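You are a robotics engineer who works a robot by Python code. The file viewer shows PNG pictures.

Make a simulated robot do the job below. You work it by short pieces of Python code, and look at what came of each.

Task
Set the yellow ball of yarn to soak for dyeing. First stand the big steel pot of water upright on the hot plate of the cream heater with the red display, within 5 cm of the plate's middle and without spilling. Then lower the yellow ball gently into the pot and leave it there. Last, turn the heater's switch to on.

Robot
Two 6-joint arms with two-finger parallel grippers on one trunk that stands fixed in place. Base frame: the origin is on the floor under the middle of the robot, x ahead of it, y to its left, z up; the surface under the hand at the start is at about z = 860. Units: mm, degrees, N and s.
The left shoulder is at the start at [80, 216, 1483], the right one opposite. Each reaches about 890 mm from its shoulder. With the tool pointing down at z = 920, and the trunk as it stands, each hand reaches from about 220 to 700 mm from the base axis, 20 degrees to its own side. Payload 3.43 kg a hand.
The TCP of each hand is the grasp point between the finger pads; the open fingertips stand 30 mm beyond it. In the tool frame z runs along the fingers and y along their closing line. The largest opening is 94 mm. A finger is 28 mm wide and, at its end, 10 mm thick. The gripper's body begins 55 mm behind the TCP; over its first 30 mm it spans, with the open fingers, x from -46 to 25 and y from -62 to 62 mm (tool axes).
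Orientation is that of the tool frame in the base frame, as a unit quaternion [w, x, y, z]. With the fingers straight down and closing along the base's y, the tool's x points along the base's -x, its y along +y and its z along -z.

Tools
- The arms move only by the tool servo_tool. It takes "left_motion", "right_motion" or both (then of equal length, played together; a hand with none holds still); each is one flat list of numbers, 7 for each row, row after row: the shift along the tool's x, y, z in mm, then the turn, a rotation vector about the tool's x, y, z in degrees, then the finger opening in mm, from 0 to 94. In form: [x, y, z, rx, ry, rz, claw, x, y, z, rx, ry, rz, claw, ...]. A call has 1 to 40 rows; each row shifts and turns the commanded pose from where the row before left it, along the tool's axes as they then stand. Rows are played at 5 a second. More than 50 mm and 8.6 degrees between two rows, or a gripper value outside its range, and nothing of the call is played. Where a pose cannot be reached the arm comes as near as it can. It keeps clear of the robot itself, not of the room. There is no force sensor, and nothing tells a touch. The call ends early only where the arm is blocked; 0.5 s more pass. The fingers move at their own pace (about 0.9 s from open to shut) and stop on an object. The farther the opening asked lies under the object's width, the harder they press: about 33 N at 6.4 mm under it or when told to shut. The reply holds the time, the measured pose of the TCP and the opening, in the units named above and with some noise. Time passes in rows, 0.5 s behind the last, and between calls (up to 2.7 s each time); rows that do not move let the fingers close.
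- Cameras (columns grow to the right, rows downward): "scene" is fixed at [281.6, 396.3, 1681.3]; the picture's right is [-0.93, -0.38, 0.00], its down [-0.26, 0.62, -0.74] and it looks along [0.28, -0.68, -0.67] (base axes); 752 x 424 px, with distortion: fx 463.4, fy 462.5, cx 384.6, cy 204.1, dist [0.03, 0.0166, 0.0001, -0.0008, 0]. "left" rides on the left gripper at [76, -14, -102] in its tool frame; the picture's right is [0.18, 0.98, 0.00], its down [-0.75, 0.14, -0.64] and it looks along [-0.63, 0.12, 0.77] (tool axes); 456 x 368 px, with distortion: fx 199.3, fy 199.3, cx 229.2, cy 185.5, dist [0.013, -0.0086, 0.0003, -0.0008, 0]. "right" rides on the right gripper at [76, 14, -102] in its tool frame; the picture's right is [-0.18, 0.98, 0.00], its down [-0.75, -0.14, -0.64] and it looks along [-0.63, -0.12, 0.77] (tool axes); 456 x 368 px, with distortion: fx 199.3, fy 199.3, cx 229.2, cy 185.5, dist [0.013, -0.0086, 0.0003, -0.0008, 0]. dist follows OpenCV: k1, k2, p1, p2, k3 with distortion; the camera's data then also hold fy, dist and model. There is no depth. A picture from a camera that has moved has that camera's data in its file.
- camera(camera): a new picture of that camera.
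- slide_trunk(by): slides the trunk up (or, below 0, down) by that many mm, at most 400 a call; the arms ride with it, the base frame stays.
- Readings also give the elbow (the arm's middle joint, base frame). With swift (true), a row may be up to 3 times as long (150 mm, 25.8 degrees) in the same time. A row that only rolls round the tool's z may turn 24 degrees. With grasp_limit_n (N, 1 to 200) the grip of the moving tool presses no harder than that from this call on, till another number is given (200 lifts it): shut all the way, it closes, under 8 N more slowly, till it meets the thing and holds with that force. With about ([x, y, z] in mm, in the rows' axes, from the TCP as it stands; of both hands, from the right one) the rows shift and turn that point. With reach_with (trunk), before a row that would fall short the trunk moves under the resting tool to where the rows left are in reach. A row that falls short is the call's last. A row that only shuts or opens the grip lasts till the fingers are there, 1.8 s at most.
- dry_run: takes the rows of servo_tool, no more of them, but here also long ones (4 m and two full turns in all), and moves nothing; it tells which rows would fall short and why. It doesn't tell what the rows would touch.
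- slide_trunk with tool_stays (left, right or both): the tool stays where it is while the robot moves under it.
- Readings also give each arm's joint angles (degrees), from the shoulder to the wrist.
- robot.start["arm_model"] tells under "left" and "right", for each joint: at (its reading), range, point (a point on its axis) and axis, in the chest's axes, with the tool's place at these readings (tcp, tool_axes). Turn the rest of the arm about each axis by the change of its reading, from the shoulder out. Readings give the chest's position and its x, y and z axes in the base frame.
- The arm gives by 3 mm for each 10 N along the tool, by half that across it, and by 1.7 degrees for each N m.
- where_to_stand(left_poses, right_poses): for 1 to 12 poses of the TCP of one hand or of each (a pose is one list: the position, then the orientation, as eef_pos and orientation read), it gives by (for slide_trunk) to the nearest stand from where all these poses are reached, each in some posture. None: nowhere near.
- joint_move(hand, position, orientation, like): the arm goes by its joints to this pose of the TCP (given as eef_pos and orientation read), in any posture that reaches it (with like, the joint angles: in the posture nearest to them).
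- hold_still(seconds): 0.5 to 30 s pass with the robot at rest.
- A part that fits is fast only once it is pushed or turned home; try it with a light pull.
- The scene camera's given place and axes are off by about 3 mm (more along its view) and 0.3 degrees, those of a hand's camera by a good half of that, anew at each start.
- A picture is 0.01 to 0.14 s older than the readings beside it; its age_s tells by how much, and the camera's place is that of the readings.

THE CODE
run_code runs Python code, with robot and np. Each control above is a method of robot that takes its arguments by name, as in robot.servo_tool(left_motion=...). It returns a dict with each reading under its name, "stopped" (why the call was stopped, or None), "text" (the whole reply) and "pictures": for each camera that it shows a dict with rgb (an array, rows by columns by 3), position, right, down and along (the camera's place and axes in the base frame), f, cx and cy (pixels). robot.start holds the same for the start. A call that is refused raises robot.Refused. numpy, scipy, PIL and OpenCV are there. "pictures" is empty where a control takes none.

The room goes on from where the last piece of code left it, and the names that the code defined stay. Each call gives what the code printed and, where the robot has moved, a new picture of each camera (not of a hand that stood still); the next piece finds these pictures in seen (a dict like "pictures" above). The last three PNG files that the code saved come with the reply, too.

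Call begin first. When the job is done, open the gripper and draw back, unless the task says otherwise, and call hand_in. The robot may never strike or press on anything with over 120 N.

Request:
begin()

```text
The code runs in /workdir/runs/start0.
time: 0.0
left_eef_pos: [636.1, -59.4, 1183.0]
left_orientation: [0.0, 0.0, 1.0, 0.0]
left_width: 93.9
left_joint angles: [-26.3, 53.4, 0.0, 60.1, 0.0, -113.5, 26.3]
left_elbow: [359.6, 77.7, 1296.5]
right_eef_pos: [275.7, -803.7, 1161.2]
right_orientation: [0.0, 0.0, 1.0, 0.0]
right_width: 94.0
right_joint angles: [71.6, 52.3, 0.0, 58.2, 0.0, -110.5, -71.6]
right_elbow: [177.8, -509.5, 1289.0]
trunk travel left (down, up): [-814.0, 26.0]
chest position: [1.0, 0.1, 1482.4]
chest axes: [[1.0, 0.0, -0.0002], [0.0, 1.0, 0.0002], [0.0002, -0.0002, 1.0]]
at 0 s; pictures: scene, right, left
```

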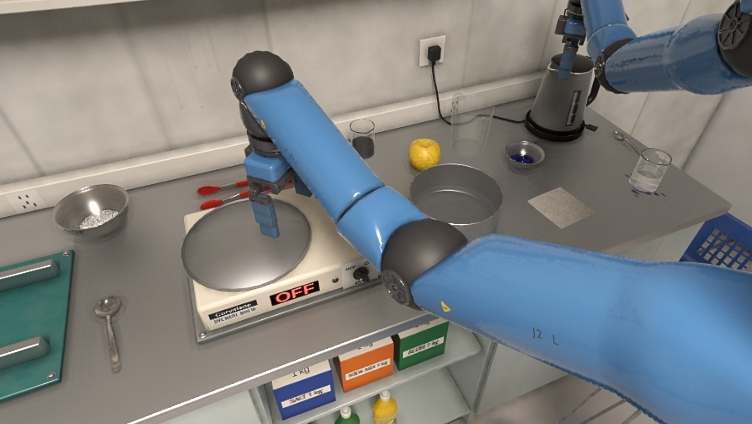

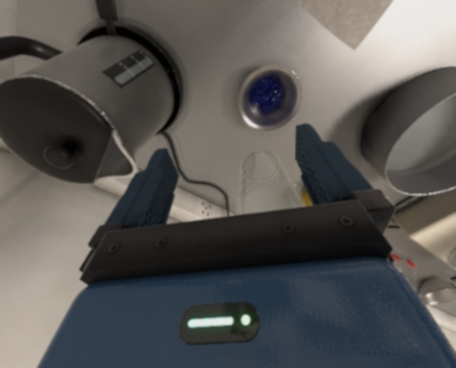

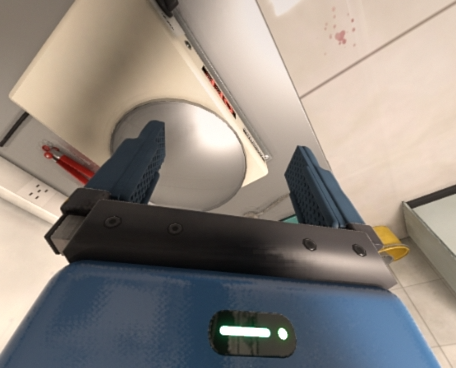

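```python
import numpy as np, cv2
from PIL import Image
s=robot.start
print(s.keys())
for k,v in s.items():
    if k not in('pictures','text'): print(k,v)
for c,p in s['pictures'].items():
    print(c,{k:v for k,v in p.items() if k!='rgb'})
im=Image.fromarray(s['pictures']['scene']['rgb'])
im.resize((1880,1060),Image.LANCZOS).save('scene_big.png')
```

```text
dict_keys(['stopped', 'text', 'time', 'left_eef_pos', 'left_orientation', 'left_width', 'left_joint angles', 'left_elbow', 'right_eef_pos', 'right_orientation', 'right_width', 'right_joint angles', 'right_elbow', 'trunk travel left (down, up)', 'chest position', 'chest axes', 'pictures', 'arm_model'])
stopped None
time 0.0
left_eef_pos [636.1, -59.4, 1183.0]
left_orientation [0.0, 0.0, 1.0, 0.0]
left_width 93.9
left_joint angles [-26.3, 53.4, 0.0, 60.1, 0.0, -113.5, 26.3]
left_elbow [359.6, 77.7, 1296.5]
right_eef_pos [275.7, -803.7, 1161.2]
right_orientation [0.0, 0.0, 1.0, 0.0]
right_width 94.0
right_joint angles [71.6, 52.3, 0.0, 58.2, 0.0, -110.5, -71.6]
right_elbow [177.8, -509.5, 1289.0]
trunk travel left (down, up) [-814.0, 26.0]
chest position [1.0, 0.1, 1482.4]
chest axes [[1.0, 0.0, -0.0002], [0.0, 1.0, 0.0002], [0.0002, -0.0002, 1.0]]
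arm_model {'left': {'at': [-26.29, 53.4, 0.0, 60.09, -0.01, -113.49, 26.28], 'range': [[-107.0, 107.0], [-66.0, 124.0], [0.0, 0.0], [2.0, 147.0], [-164.0, 164.0], [-115.0, 115.0], [-172.0, 172.0]], 'point': [[79.6, 216.0, 102.1], [79.6, 215.9, 0.2], [157.9, 177.3, -64.6], [360.3, 77.3, -186.1], [457.1, 29.4, -179.5], [634.6, -58.3, -93.4], [634.7, -58.3, -163.4]], 'axis': [[-0.0002, 0.0002, 1.0], [-0.4429, -0.8966, 0.0001], [0.0, 0.0, 0.0], [-0.4429, -0.8966, 0.0001], [-0.8221, 0.4061, -0.3989], [-0.4429, -0.8966, 0.0], [-0.0003, 0.0001, 1.0]], 'slides': [False, False, False, False, False, False, False], 'tcp': [634.7, -58.3, -298.4], 'tool_axes': [[-1.0, 0.0002, -0.0003], [0.0002, 1.0, -0.0001], [0.0003, -0.0001, -1.0]]}, 'right': {'at': [71.62, 52.32, 0.0, 58.2, 0.0, -110.52, -71.61], 'range': [[-107.0, 107.0], [-66.0, 124.0], [0.0, 0.0], [2.0, 147.0], [-164.0, 164.0], [-115.0, 115.0], [-172.0, 172.0]], 'point': [[79.6, -215.3, 102.2], [79.6, -215.3, 0.3], [106.8, -297.0, -66.2], [177.3, -509.0, -191.9], [211.4, -611.7, -190.9], [275.2, -803.6, -115.1], [275.2, -803.6, -185.1]], 'axis': [[0.0002, -0.0002, -1.0], [-0.949, -0.3154, -0.0002], [0.0, 0.0, 0.0], [-0.949, -0.3154, -0.0002], [0.2953, -0.8887, 0.3509], [-0.949, -0.3154, -0.0001], [0.0002, -0.0003, -1.0]], 'slides': [False, False, False, False, False, False, False], 'tcp': [275.2, -803.6, -320.1], 'tool_axes': [[-1.0, 0.0001, -0.0002], [0.0001, 1.0, -0.0003], [0.0002, -0.0003, -1.0]]}}
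scene {'position': array([ 281.6,  396.3, 1681.3]), 'right': array([-0.9252, -0.3796,  0.    ]), 'down': array([-0.2559,  0.6237, -0.7386]), 'along': array([ 0.2803, -0.6833, -0.6742]), 'f': 463.4, 'cx': 384.6, 'cy': 204.1, 'fy': 462.5, 'dist': array([ 0.03  ,  0.0166,  0.0001, -0.0008,  0.    ]), 'model': 'radial', 'age_s': 0.04}
right {'position': array([ 201. , -791.1, 1263.7]), 'right': array([0.1846, 0.9828, 0.0018]), 'down': array([ 0.7534, -0.1427,  0.642 ]), 'along': array([ 0.6312, -0.1171, -0.7667]), 'f': 199.3, 'cx': 229.2, 'cy': 185.5, 'fy': 199.3, 'dist': array([ 0.013 , -0.0086,  0.0003, -0.0008,  0.    ]), 'model': 'radial', 'age_s': 0.033}
left {'position': array([ 559.5,  -71.5, 1285.3]), 'right': array([-1.845e-01,  9.828e-01, -8.000e-04]), 'down': array([0.7533, 0.1419, 0.6423]), 'along': array([ 0.6314,  0.1179, -0.7665]), 'f': 199.3, 'cx': 229.2, 'cy': 185.5, 'fy': 199.3, 'dist': array([ 0.013 , -0.0086,  0.0003, -0.0008,  0.    ]), 'model': 'radial', 'age_s': 0.043}
at 0 s; pictures: scene_big.png
```

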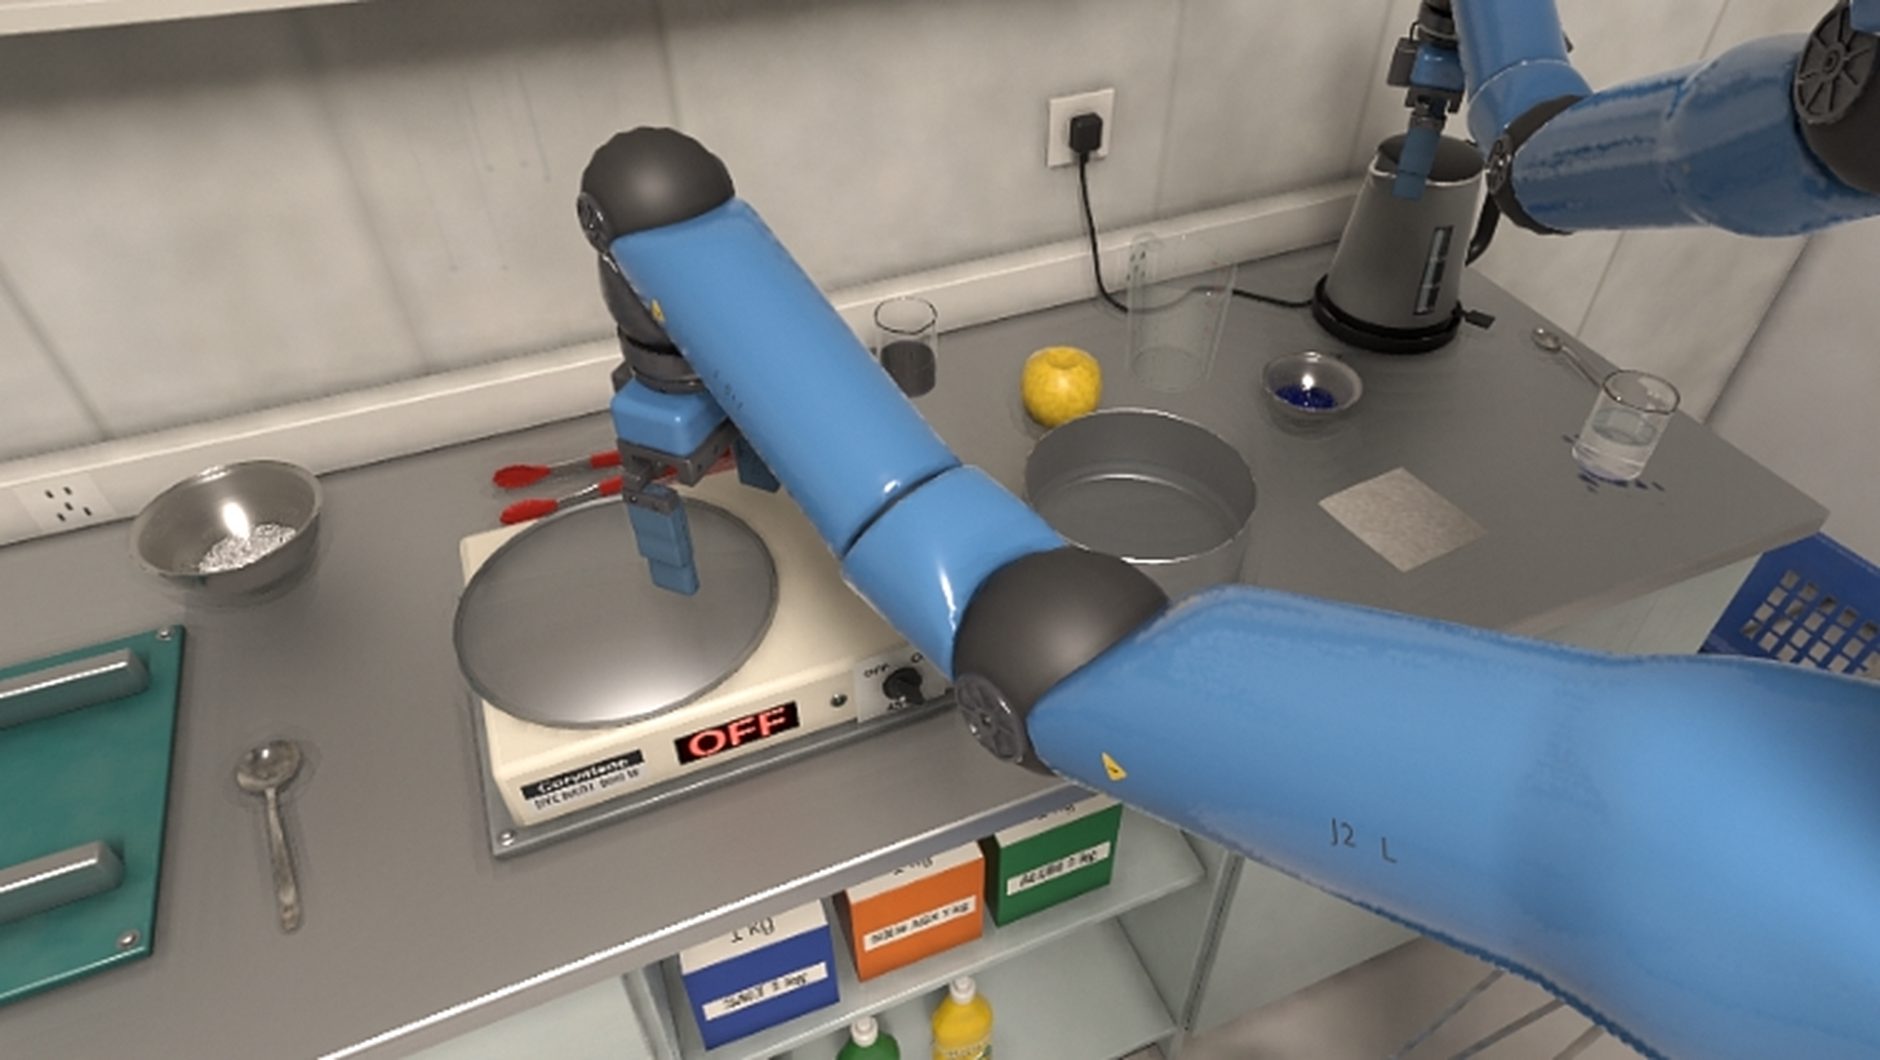

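```python
from scipy.spatial.transform import Rotation as R
def ray(p,u,v):
    K=np.array([[p['f'],0,p['cx']],[0,p.get('fy',p['f']),p['cy']],[0,0,1]])
    x,y=cv2.undistortPoints(np.array([[[u,v]]],float),K,np.array(p['dist'],float))[0,0]
    d=x*np.array(p['right'])+y*np.array(p['down'])+np.array(p['along'])
    return np.array(p['position'],float),d/np.linalg.norm(d)
def onz(p,u,v,z):
    o,d=ray(p,u,v); return o+d*(z-o[2])/d[2]
def proj(p,P):
    P=np.atleast_2d(np.array(P,float))-p['position']
    c=np.stack([P@p['right'],P@p['down'],P@p['along']],1)
    K=np.array([[p['f'],0,p['cx']],[0,p.get('fy',p['f']),p['cy']],[0,0,1]])
    return cv2.projectPoints(c,np.zeros(3),np.zeros(3),K,np.array(p['dist'],float))[0][:,0]
def tri(*obs):
    A=np.zeros((3,3));b=np.zeros(3);rs=[]
    for p,u,v in obs:
        o,d=ray(p,u,v);M=np.eye(3)-np.outer(d,d);A+=M;b+=M@o;rs.append((o,M))
    X=np.linalg.solve(A,b)
    return X,[round(float(np.linalg.norm(M@(X-o))),1) for o,M in rs]
def crop(p,box,k,name):
    im=Image.fromarray(p['rgb']).crop(box)
    im.resize((im.width*k,im.height*k),Image.BICUBIC).save(name)
np.set_printoptions(precision=1,suppress=True)
S0=s['pictures']['scene'];L0=s['pictures']['left'];R0=s['pictures']['right']
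for n,(u,v,z) in dict(heatFL=(497,857,860),plate=(615,610,950),potrim=(1140,484,960),ball=(1062,386,900),edge1=(320,1058,860),edge2=(1080,785,860),edge3=(1828,512,860),wall1=(0,548,860),wall2=(1330,240,860),jug=(1168,370,860),blue=(1310,400,870),kettle=(1385,315,860),beaker=(1610,460,860),knob=(900,685,900),dark=(907,380,860)).items():
    print(n,onz(S0,u/2.5,v/2.5,z))
print(tri((S0,1307/2.5,397/2.5),(R0,267,92)))
```

```text
heatFL [807.   77.2 860. ]
plate [ 811.  -115.8  950. ]
potrim [ 439.2 -433.   960. ]
ball [ 580.5 -632.4  900. ]
edge1 [817.1 244.5 860. ]
edge2 [ 402.6 -158.9  860. ]
edge3 [-203.7 -772.5  860. ]
wall1 [1481.   -24.3  860. ]
wall2 [  358.  -1154.8   860. ]
jug [ 487.4 -764.6  860. ]
blue [ 317.8 -754.3  870. ]
kettle [ 261.5 -986.8  860. ]
beaker [  -1.8 -780.7  860. ]
knob [ 570.7 -169.5  900. ]
dark [ 771.6 -626.   860. ]
(array([ 317.8, -742.7,  879.9]), [3.9, 3.9])
at 0 s; pictures: none, as the robot has not moved
```

```python
last=dict(s)
def upd(r):
    for k,v in r.items():
        if k!='pictures': last[k]=v
    return r
def q2R(q): return R.from_quat([q[1],q[2],q[3],q[0]])
def R2q(r):
    q=r.as_quat(); return [float(q[3]),float(q[0]),float(q[1]),float(q[2])]
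def pose(h): return np.array(last[h+'_eef_pos'],float), q2R(last[h+'_orientation'])
cmd={h:pose(h) for h in('left','right')}
grip={'left':94,'right':94}
DOWN=q2R([0,0,1,0])
def Rz(a): return R.from_euler('z',a,degrees=True)
def rows_from(p0,r0,poses,claws):
    out=[]
    for (p,r),c in zip(poses,claws):
        out+=list(r0.inv().apply(p-p0))+list((r0.inv()*r).as_rotvec(degrees=True))+[c]
        p0,r0=p,r
    return [float(x) for x in out]
def interp(p0,r0,p1,r1,step=30,astep=6,n=None,smooth=False):
    rv=(r0.inv()*r1).as_rotvec()
    if n is None:
        n=max(1,int(np.ceil(max(np.linalg.norm(p1-p0)/step,np.degrees(np.linalg.norm(rv))/astep)*(1.57 if smooth else 1))))
    ts=np.arange(1,n+1)/n
    if smooth: ts=0.5-0.5*np.cos(np.pi*ts)
    return [(p0+(p1-p0)*t, r0*R.from_rotvec(rv*t)) for t in ts]
def show(h):
    p,r=pose(h); cp,cr=cmd[h]
    print(h,'pos',p,'cmd',cp,'rot err',(r*cr.inv()).as_rotvec(degrees=True),'w',last[h+'_width'],'J',last[h+'_joint angles'],'elb',last[h+'_elbow'],'chest z',last['chest position'][2])
def go(h,p=None,r=None,claw=None,step=30,astep=6,n=None,smooth=False,dry=False,**kw):
    p0,r0=cmd[h]
    p=p0 if p is None else np.array(p,float); r=r0 if r is None else r
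    c=grip[h] if claw is None else claw
    ps=interp(p0,r0,p,r,step,astep,n,smooth)
    if dry:
        res=robot.dry_run(**{h+'_motion':rows_from(p0,r0,ps[:40],[c]*40)}); print(res['text']); return res
    for i in range(0,len(ps),40):
        part=ps[i:i+40]
        res=upd(robot.servo_tool(**{h+'_motion':rows_from(p0,r0,part,[c]*len(part))},**kw))
        grip[h]=c
        if res['stopped']:
            print('STOPPED',res['stopped']); print(res['text']); cmd[h]=pose(h); break
        p0,r0=part[-1]; cmd[h]=(p0,r0)
    show(h)
    return res
r=go('left',[520,430,1230],Rz(30)*DOWN,dry=True)
r=go('left',[520,430,1230],Rz(30)*DOWN)
print(r['text'])
S1=robot.camera(camera='scene')['pictures']['scene']
crop(S1,(150,100,560,360),4,'a.png')
```

```text
left hand would fall short: row 1, 2, 3, 4, 5, 6, 7, 8, 9, 10, 11, 12, 13, 14, 15, 16, 17 (row 1: joint 5 at its end (1 is at the shoulder); short by 17.0 mm and 1.0 degrees; no clear posture reaches the last pose from here; with reach_with the robot looks for a place from which the rows are in reach)
left pos [ 633.8  -44.3 1184.4] cmd [ 520.  430. 1230.] rot err [  0.1  -0.1 -29.3] w 93.9 J [-25.2, 51.9, 0.0, 63.2, -0.1, -115.1, 26.0] elb [359.6, 81.6, 1291.1] chest z 1482.4
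time: 1.4
left_eef_pos: [633.8, -44.3, 1184.4]
left_orientation: [0.001, -0.006, 1.0, 0.001]
left_width: 93.9
left_joint angles: [-25.2, 51.9, 0.0, 63.2, -0.1, -115.1, 26.0]
left_elbow: [359.6, 81.6, 1291.1]
left hand out of reach, approached as far as the arm can: row 1 (row 1: joint 5 at its end (1 is at the shoulder); short by 16.0 mm and 1.0 degrees)
right_eef_pos: [275.6, -803.2, 1161.4]
right_orientation: [0.0, 0.0, 1.0, 0.0]
right_width: 94.0
right_joint angles: [71.6, 52.3, 0.0, 58.3, 0.0, -110.6, -71.6]
right_elbow: [177.8, -509.5, 1289.0]
left joints allow a turn about the tool's z of: [190.0, -140.0]
trunk travel left (down, up): [-814.0, 26.0]
chest position: [0.9, 0.4, 1482.4]
chest axes: [[1.0, 0.0, -0.0002], [0.0, 1.0, 0.0], [0.0002, 0.0, 1.0]]
at 1 s; pictures: scene, left, a.png
```

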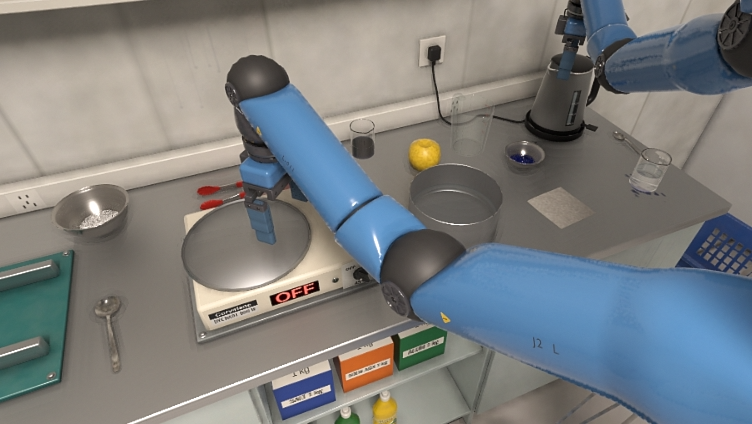

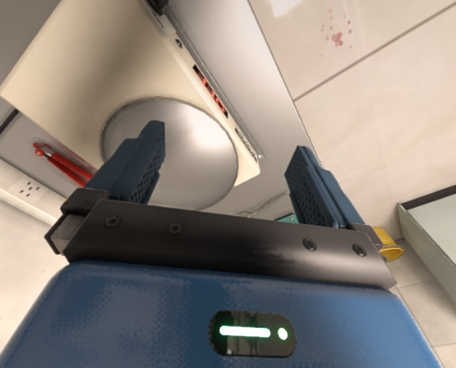

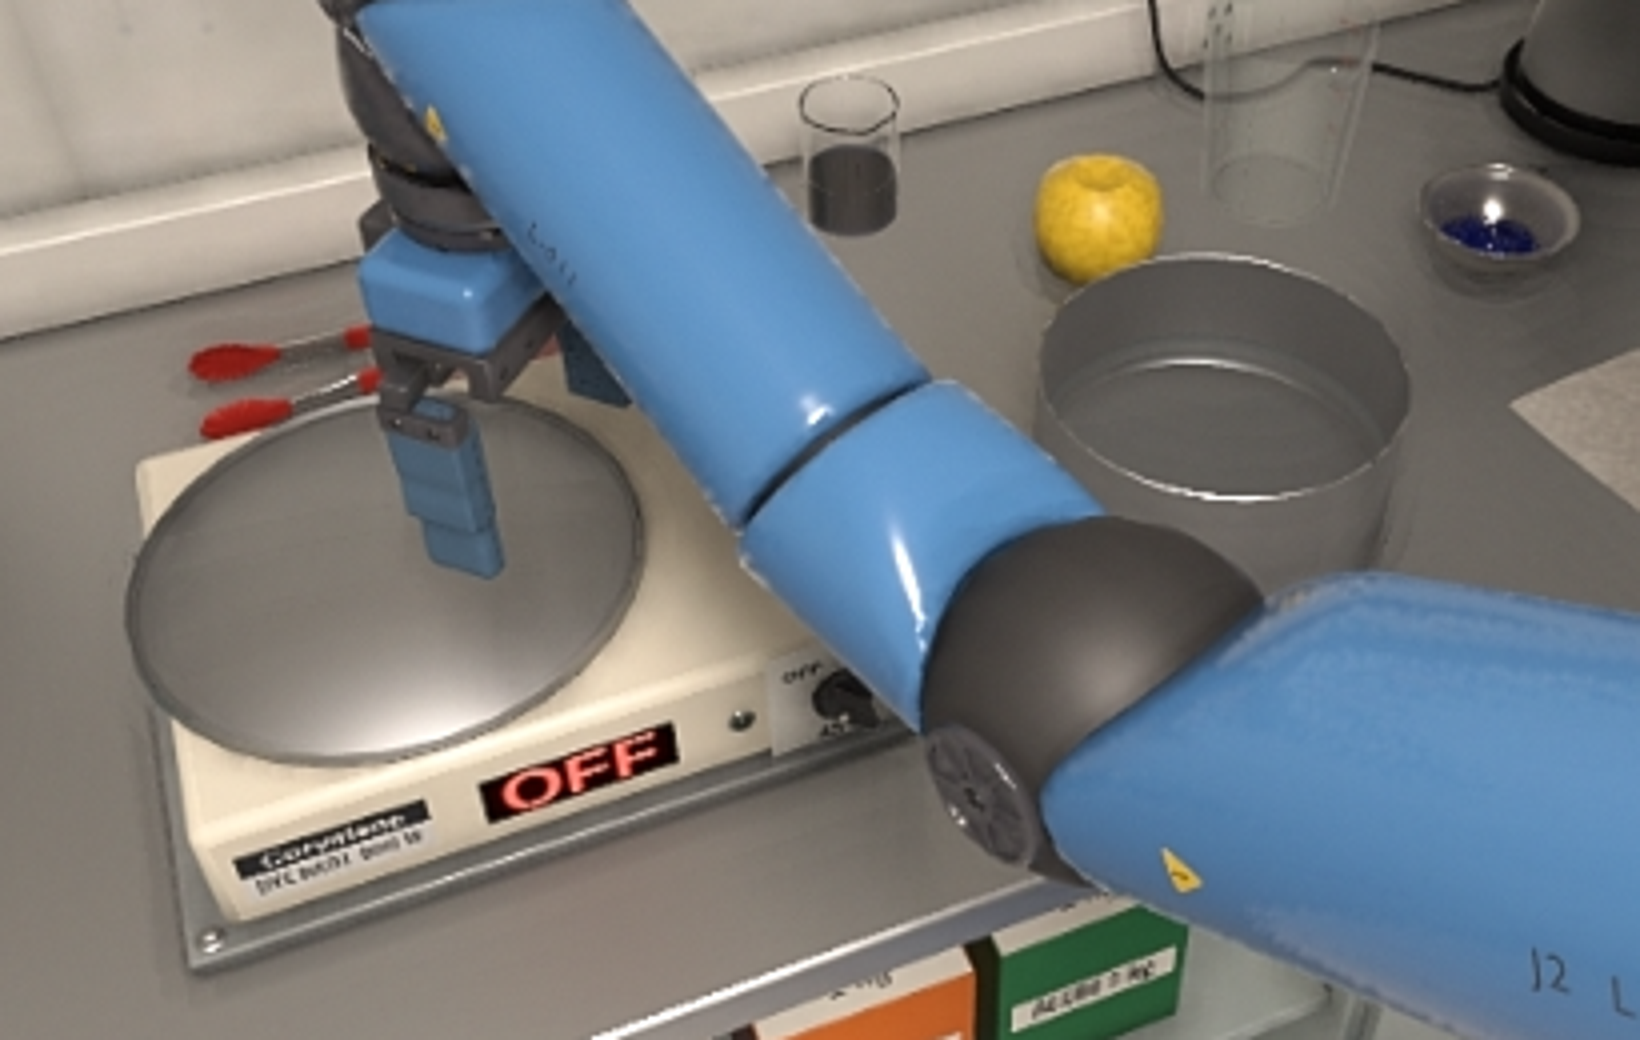

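```python
from scipy.optimize import least_squares
AM=s['arm_model']
IDX=[0,1,3,4,5,6]
def fk(h,q,chest=None,allpts=False):
    m=AM[h]
    if chest is None: chest=np.array(last['chest position'],float)
    Rt=np.eye(3);t=np.zeros(3);pts=[]
    for i in range(7):
        pt=np.array(m['point'][i]); pts.append(Rt@pt+t+chest)
        if i==2: continue
        a=np.array(m['axis'][i]);a=a/np.linalg.norm(a)
        Ri=R.from_rotvec(a*np.radians(q[i]-m['at'][i])).as_matrix()
        t=Rt@(pt-Ri@pt)+t; Rt=Rt@Ri
    P=Rt@np.array(m['tcp'])+t+chest
    Rm=R.from_matrix(Rt@np.array(m['tool_axes']).T)
    return (P,Rm,pts) if allpts else (P,Rm)
def ik(h,p,r,q0=None,cz=None):
    m=AM[h]; chest=np.array(last['chest position'],float)
    if cz is not None: chest[2]=cz
    q0=np.array(last[h+'_joint angles'] if q0 is None else q0,float)
    lo=np.array(m['range'])[IDX,0];hi=np.array(m['range'])[IDX,1]
    def f(x):
        q=np.zeros(7);q[IDX]=x;P,Rm=fk(h,q,chest)
        return np.r_[P-p,3*(Rm*r.inv()).as_rotvec(degrees=True)]
    so=least_squares(f,np.clip(q0[IDX],lo+.01,hi-.01),bounds=(lo,hi),max_nfev=60)
    q=np.zeros(7);q[IDX]=so.x
    return q,float(np.linalg.norm(so.fun))
print(fk('left',last['left_joint angles'])[0],last['left_eef_pos'])
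def go(h,p=None,r=None,claw=None,step=30,astep=6,n=None,smooth=False,dry=False,check=True,**kw):
    p0,r0=cmd[h]
    p=p0 if p is None else np.array(p,float); r=r0 if r is None else r
    c=grip[h] if claw is None else claw
    ps=interp(p0,r0,p,r,step,astep,n,smooth)
    if dry or check:
        res=robot.dry_run(**{h+'_motion':rows_from(p0,r0,ps[:40],[c]*40)})
        if dry: print(res['text']); return res
        if 'fall short' in res['text'] and 'no row' not in res['text']: raise RuntimeError(res['text'])
    for i in range(0,len(ps),40):
        part=ps[i:i+40]
        res=upd(robot.servo_tool(**{h+'_motion':rows_from(p0,r0,part,[c]*len(part))},**kw))
        grip[h]=c
        if res['stopped'] or 'out of reach' in res['text'] or 'blocked' in res['text']:
            print(res['text']); cmd[h]=pose(h); raise RuntimeError('stopped '+str(res['stopped']))
        p0,r0=part[-1]; cmd[h]=(p0,r0)
    show(h)
    return res
cmd['left']=pose('left')
for p in ([660,100,1170],[690,250,1170],[640,450,1170]):
    print(ik('left',np.array(p),DOWN))
go('left',[700,100,1175],DOWN,dry=True)
```

```text
[ 633.9  -43.7 1184.4] [633.8, -44.3, 1184.4]
(array([ -11.4,   47. ,    0. ,   69.4,   -0. , -115. ,   11.4]), 8.007443519798716)
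(array([   3.2,   50.8,    0. ,   62.7,   -0. , -113.5,   -3.2]), 1.8945998916872153e-12)
(array([  22.7,   50. ,    0. ,   64.2,   -0. , -114.3,  -22.7]), 2.557811884575917e-13)
every row is in reach
at 1 s; pictures: scene
```

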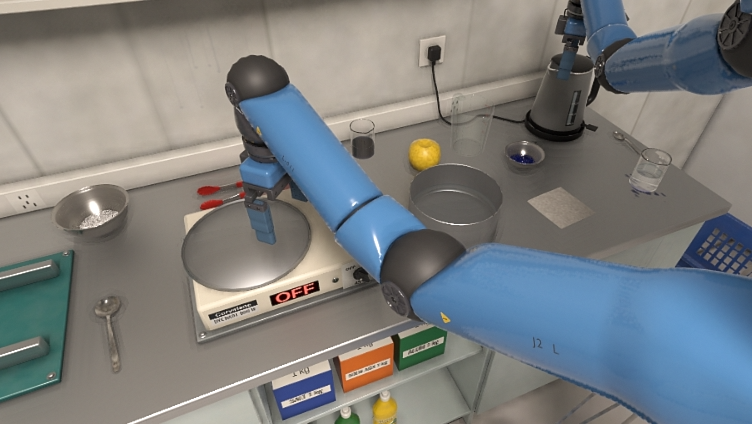

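```python
go('left',[705,100,1175],DOWN)
go('left',[710,300,1170],DOWN)
go('left',[650,470,1170],DOWN)
S1=robot.camera(camera='scene')['pictures']['scene']
crop(S1,(150,100,560,360),4,'a.png')
crop(S1,(330,230,430,310),10,'b.png')
```

```text
left pos [ 703.2  100.6 1175.4] cmd [ 705.  100. 1175.] rot err [0.  0.1 0.3] w 93.9 J [-10.4, 56.2, 0.0, 52.9, 0.1, -109.2, 10.7] elb [395.5, 157.5, 1313.4] chest z 1482.4
left pos [ 707.2  299.5 1169.5] cmd [ 710.  300. 1170.] rot err [-0.1  0.1  0.3] w 93.9 J [7.7, 55.9, 0.0, 52.4, 0.1, -108.4, -7.4] elb [397.9, 255.7, 1310.5] chest z 1482.4
left pos [ 646.2  469.8 1169.6] cmd [ 650.  470. 1170.] rot err [-0.1  0.1  0.3] w 93.9 J [24.2, 53.2, 0.0, 57.9, 0.1, -111.2, -23.8] elb [366.7, 337.1, 1296.4] chest z 1482.3
at 7 s; pictures: scene, left, a.png, b.png
```

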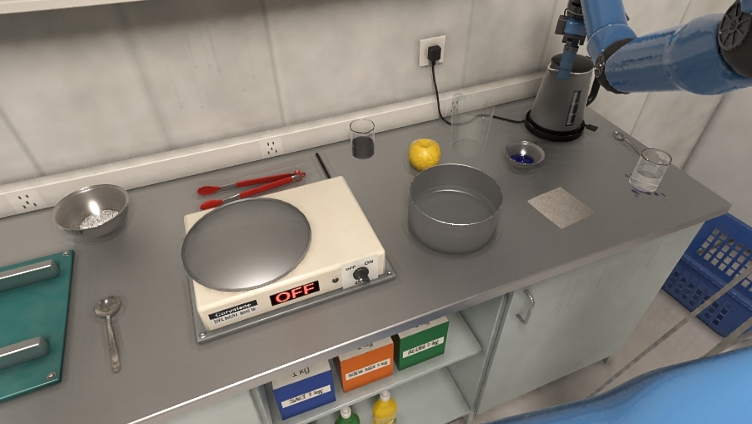

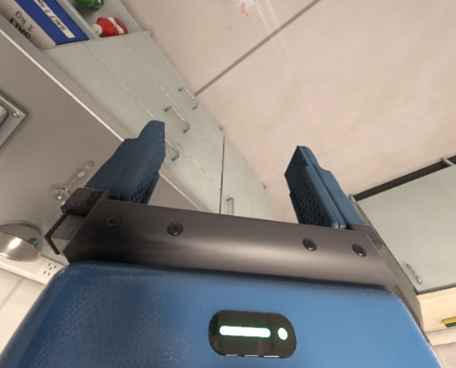

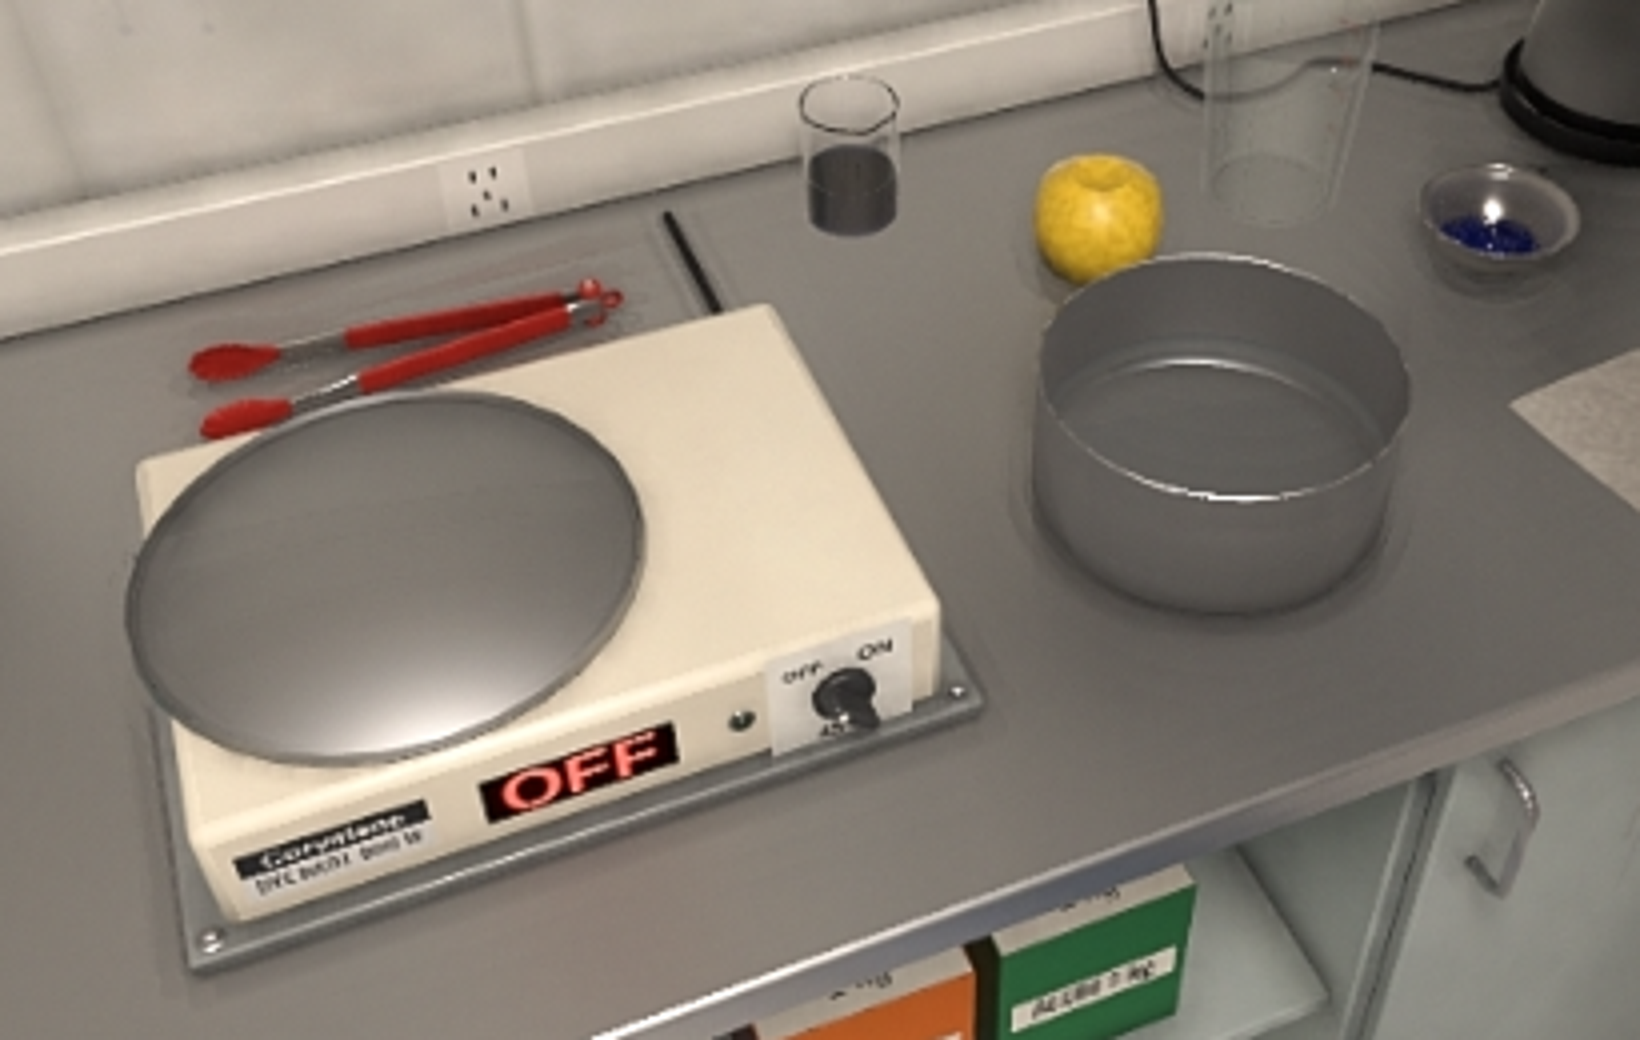

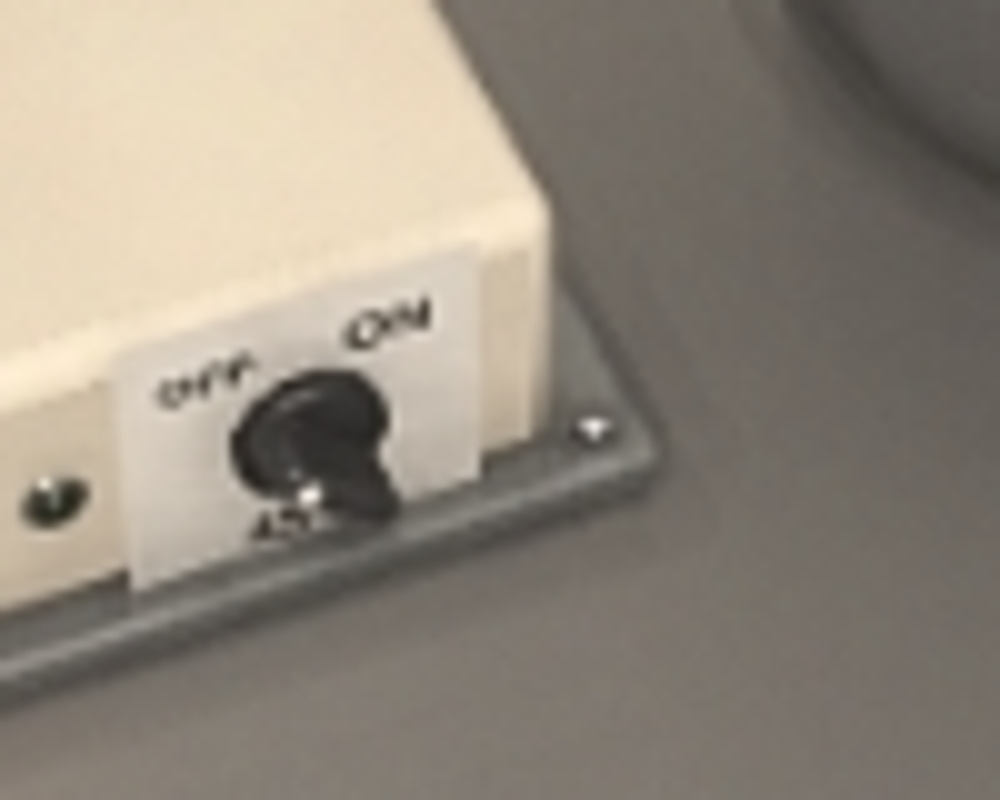

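```python
def sync(h,n=1):
    cmd[h]=pose(h)
sync('left');sync('right')
def fitc(obs,x0,fixz=None):
    # obs: list of (cam,[(u,v),...]); horizontal circle
    rays=[ray(p,u,v) for p,pts in obs for u,v in pts]
    def f(x):
        z=x[3] if fixz is None else fixz
        out=[]
        for o,d in rays:
            P=o+d*(z-o[2])/d[2]; out.append(np.hypot(P[0]-x[0],P[1]-x[1])-x[2])
        return out
    so=least_squares(f,x0); return so.x,np.array(so.fun)
def cp(pts,box,k): return [((u+.5)/k+box[0]-.5,(v+.5)/k+box[1]-.5) for u,v in pts]
rimS=cp([(1038,378),(1070,297),(1130,264),(1200,254),(1280,266),(1360,308),(1409,385),(1385,448),(1320,488),(1245,498),(1150,483),(1075,440)],(150,100),4)
botS=cp([(1035,500),(1075,560),(1150,600),(1230,613),(1310,598),(1370,555)],(150,100),4)
plateS=cp([(126,610),(160,515),(250,435),(350,399),(450,390),(560,415),(625,470),(644,535),(610,635),(520,715),(420,757),(330,765),(220,740),(150,685)],(150,100),4)
print(fitc([(S1,botS)],[445,-440,100,0],860))
for z in (950,960,970,980): print(z,fitc([(S1,rimS)],[445,-440,100,0],z))
for z in (930,940,950): print(z,fitc([(S1,plateS)],[811,-116,100,0],z))
for p in ([400,-720,1160],[500,-600,1150],[560,-500,1150]): print(ik('right',np.array(p),DOWN))
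go('right',[450,-720,1160],DOWN)
Ra=robot.camera(camera='right')['pictures']['right']
go('right',[600,-520,1160],DOWN)
Rb=robot.camera(camera='right')['pictures']['right']
crop(Ra,(0,0,456,260),4,'a.png');crop(Rb,(0,0,456,260),4,'b.png')
```

```text
(array([ 443.6, -446.5,  112. ,    0. ]), array([-0.1,  0.3, -0.3,  0.2, -0.1,  0. ]))
950 (array([ 446.2, -450.6,  111.5,    0. ]), array([-0.7, -0.8,  1. ,  1.3,  0.1, -1.9,  0.1,  0.1,  1. , -0.1,  0.2,
       -0.2]))
960 (array([ 444. , -439.1,  110. ,    0. ]), array([-0.7, -0.8,  1. ,  1.3,  0.1, -1.9,  0.1,  0.1,  1. , -0.1,  0.1,
       -0.2]))
970 (array([ 441.7, -427.5,  108.4,    0. ]), array([-0.7, -0.8,  0.9,  1.3,  0.1, -1.9,  0.1,  0.1,  0.9, -0.1,  0.1,
       -0.2]))
980 (array([ 439.4, -415.9,  106.9,    0. ]), array([-0.7, -0.7,  0.9,  1.3,  0.1, -1.8,  0.1,  0.1,  0.9, -0.1,  0.1,
       -0.2]))
930 (array([ 831.5, -143.9,  140.4,    0. ]), array([-2.3,  0.3,  4. ,  1.6, -0.6, -1.2, -1.6, -1.9, -0. ,  2. ,  3.5,
        1.2, -2. , -3. ]))
940 (array([ 824.2, -136.8,  138.6,    0. ]), array([-2.3,  0.3,  4. ,  1.5, -0.6, -1.2, -1.5, -1.8, -0. ,  2. ,  3.5,
        1.2, -2. , -3. ]))
950 (array([ 816.8, -129.6,  136.7,    0. ]), array([-2.3,  0.3,  3.9,  1.5, -0.6, -1.2, -1.5, -1.8, -0. ,  1.9,  3.4,
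        1.2, -1.9, -3. ]))
(array([  57.6,   47.9,    0. ,   66.5,   -0. , -114.5,  -57.6]), 1.6117652261738797e-13)
(array([  42.5,   41.7,    0. ,   75.5,    0. , -115. ,  -42.5]), 10.658325457536934)
(array([  30.7,   39.1,    0. ,   79.7,    0. , -115. ,  -30.7]), 16.95828701887808)
right pos [ 449.8 -719.  1159.4] cmd [ 450. -720. 1160.] rot err [0.  0.1 0. ] w 94.0 J [53.7, 53.1, 0.0, 56.2, -0.1, -109.4, -53.7] elb [265.9, -470.0, 1295.5] chest z 1481.1
right pos [ 601.1 -520.5 1158.2] cmd [ 600. -520. 1160.] rot err [0.  0.1 0. ] w 94.0 J [30.3, 48.8, 0.0, 64.5, -0.1, -113.3, -30.3] elb [337.9, -365.3, 1272.5] chest z 1481.1
at 12 s; pictures: scene, right, a.png, b.png
```

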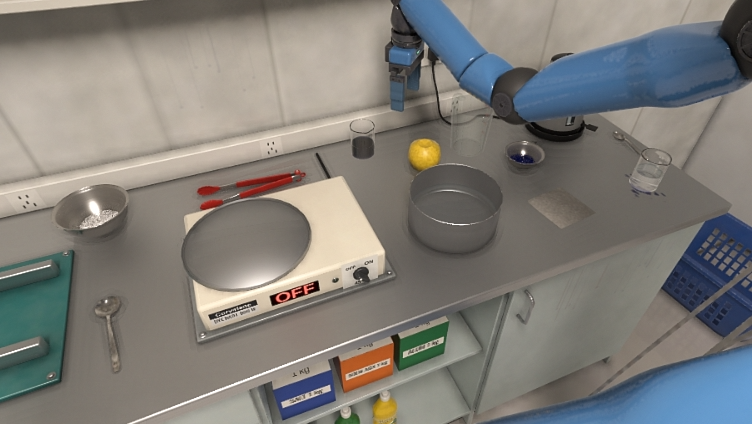

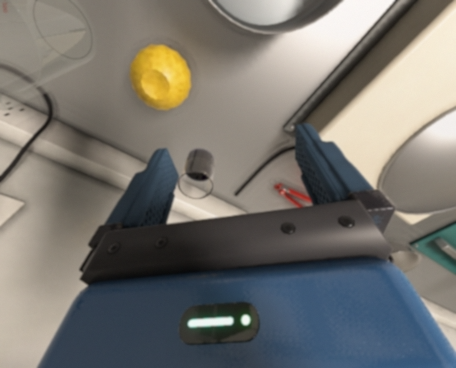

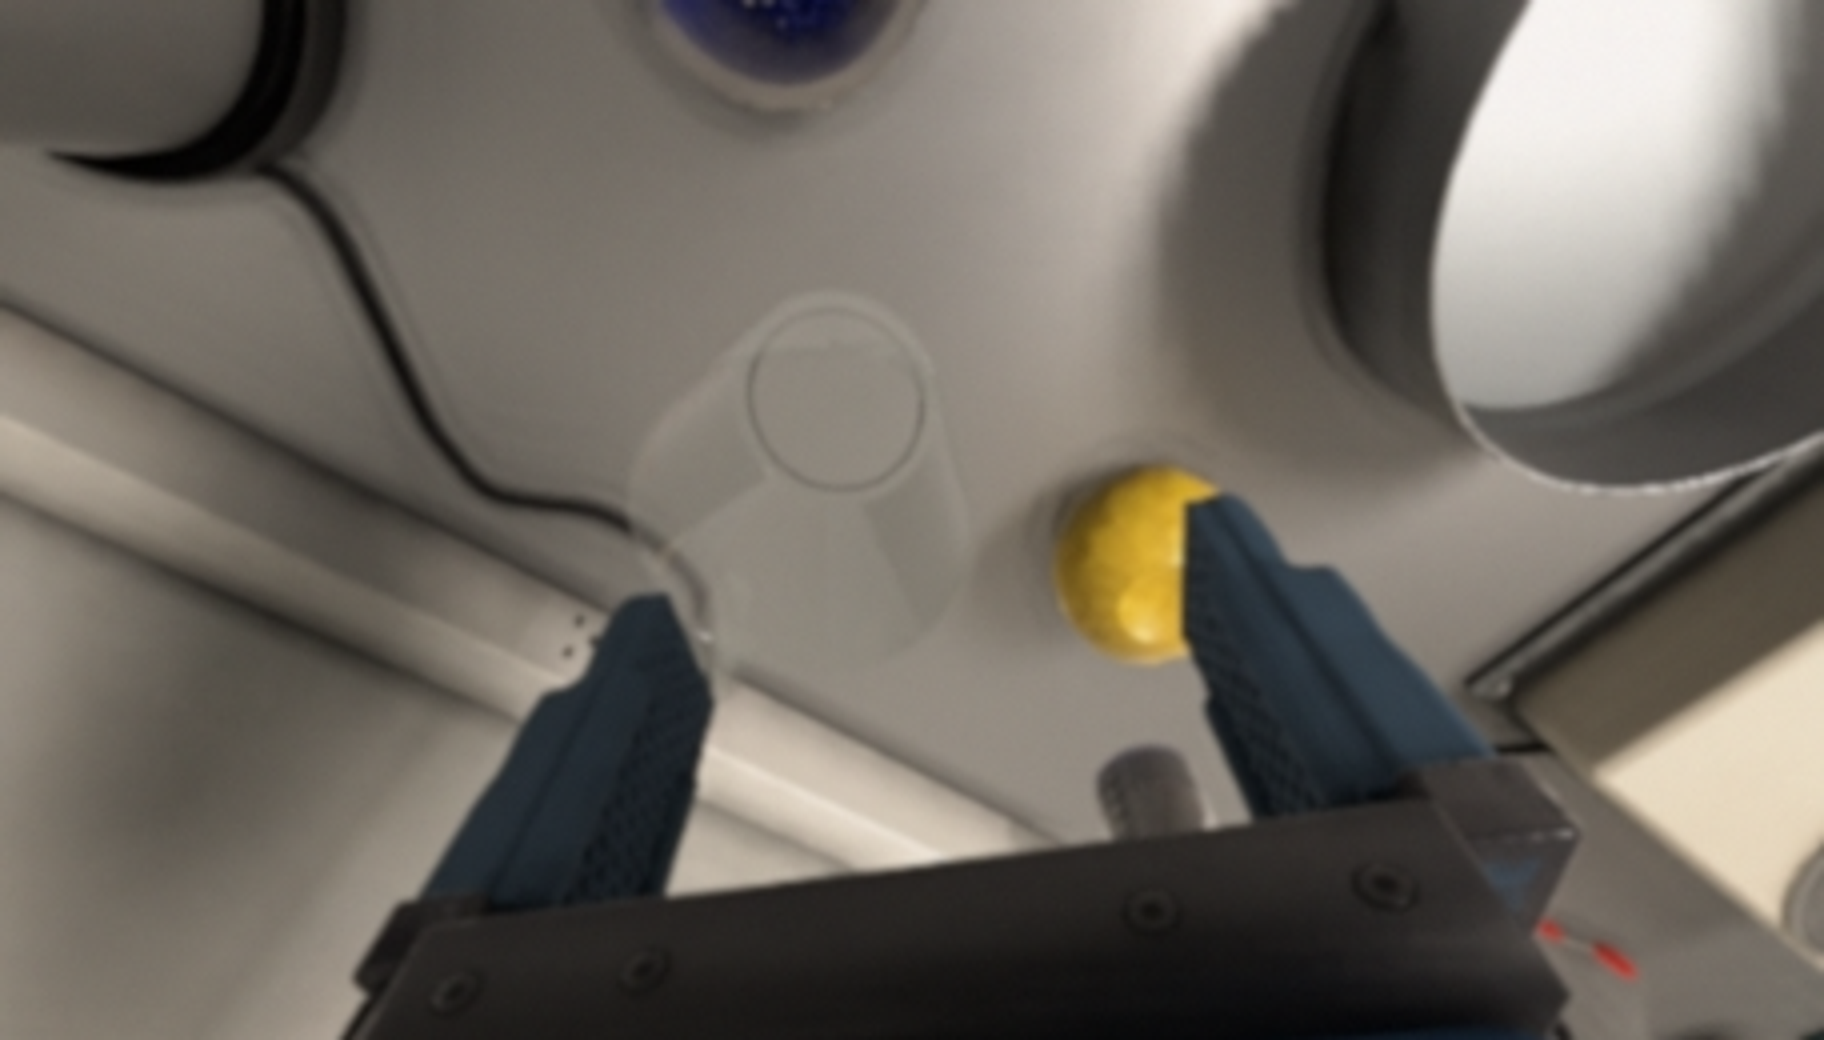

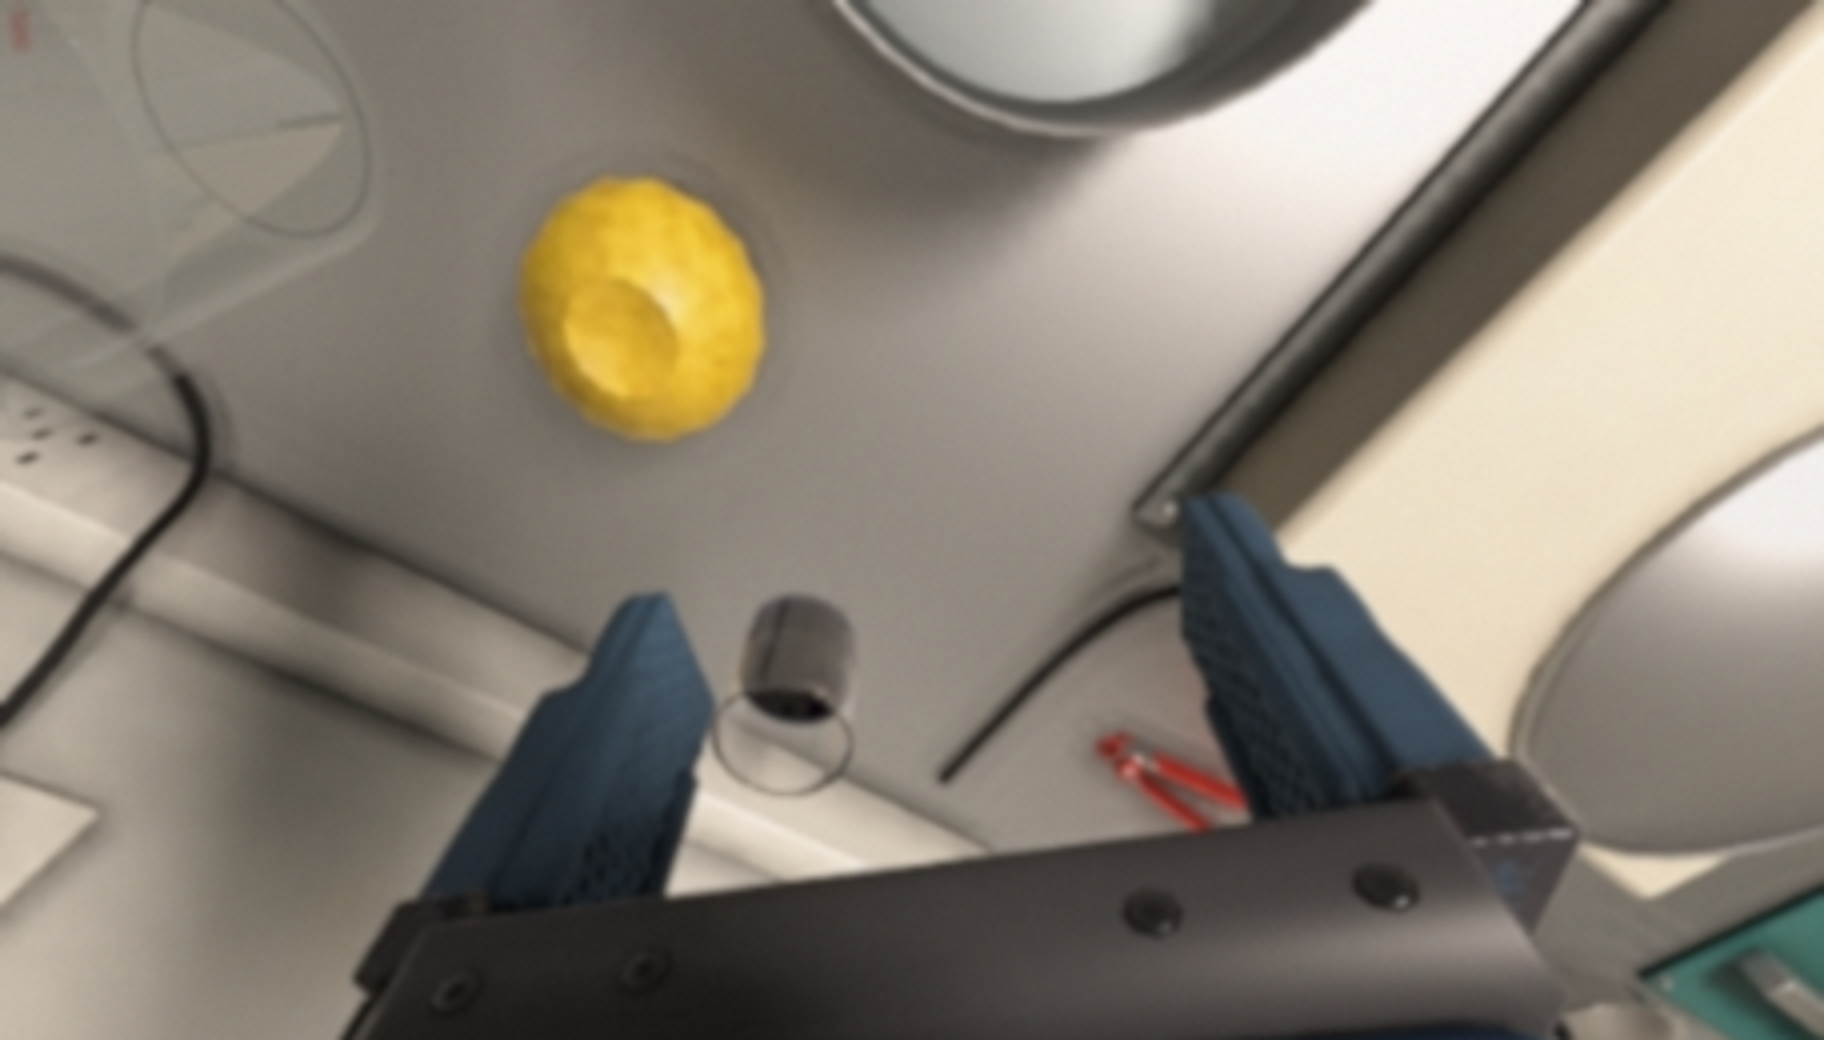

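```python
rimRa=cp([(1530,0),(1470,120),(1432,290),(1450,390),(1500,455),(1600,490),(1700,480),(1820,438)],(0,0),4)
rimRb=cp([(838,0),(900,60),(980,110),(1080,133),(1200,106),(1300,52),(1368,0)],(0,0),4)
x,res=fitc([(S1,rimS),(Ra,rimRa),(Rb,rimRb)],[445,-440,110,955]);print(x,res)
def circ(c,r,z,n=72):
    a=np.linspace(0,2*np.pi,n,endpoint=False); return np.c_[c[0]+r*np.cos(a),c[1]+r*np.sin(a),np.full(n,z)]
def overlay(p,Ps,box,k,name,cols=((255,0,0),(0,255,0),(0,0,255),(255,0,255),(0,255,255))):
    im=Image.fromarray(p['rgb']).crop(box); a=np.array(im.resize((im.width*k,im.height*k),Image.BICUBIC))
    for i,P in enumerate(Ps):
        P=np.atleast_2d(P); P=P[(P-p['position'])@p['along']>20]
        if len(P)==0: continue
        for u,v in proj(p,P):
            if abs(u)<2000 and abs(v)<2000: cv2.circle(a,(int(round((u+.5-box[0])*k-.5)),int(round((v+.5-box[1])*k-.5))),2,cols[i%len(cols)],-1)
    Image.fromarray(a).save(name)
overlay(R0,[circ(x,x[2],x[3]),circ(x,x[2],860)],(330,40,456,220),6,'a.png')
overlay(S1,[circ(x,x[2],x[3]),circ(x,x[2],860),circ(x,x[2]-2,900)],(390,125,520,265),8,'b.png')
print('ball',tri((S1,150+1098/4,100+220/4),(Rb,642/4,308/4)),tri((S1,150+1103/4,100+174/4),(Rb,622/4,338/4)))
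print('screw',tri((Ra,1495/4,686/4),(Rb,1168/4,510/4)))
```

```text
[ 441.3 -439.8  108.9  959.5] [ 3.   3.   4.   3.4  1.  -2.5 -1.5 -1.3  0.3  0.2  1.7  2.6  0.7  1.3
  1.2  0.5 -0.1 -0.9 -1.9 -1.6 -2.8 -2.7 -2.  -1.3 -2.2 -1.7 -0.5]
ball (array([ 577.5, -627.1,  902. ]), [2.1, 2.1]) (array([ 577.7, -624.7,  943.1]), [0.1, 0.1])
screw (array([ 723.1, -409.6,  861.1]), [2.0, 2.0])
at 12 s; pictures: a.png, b.png
```

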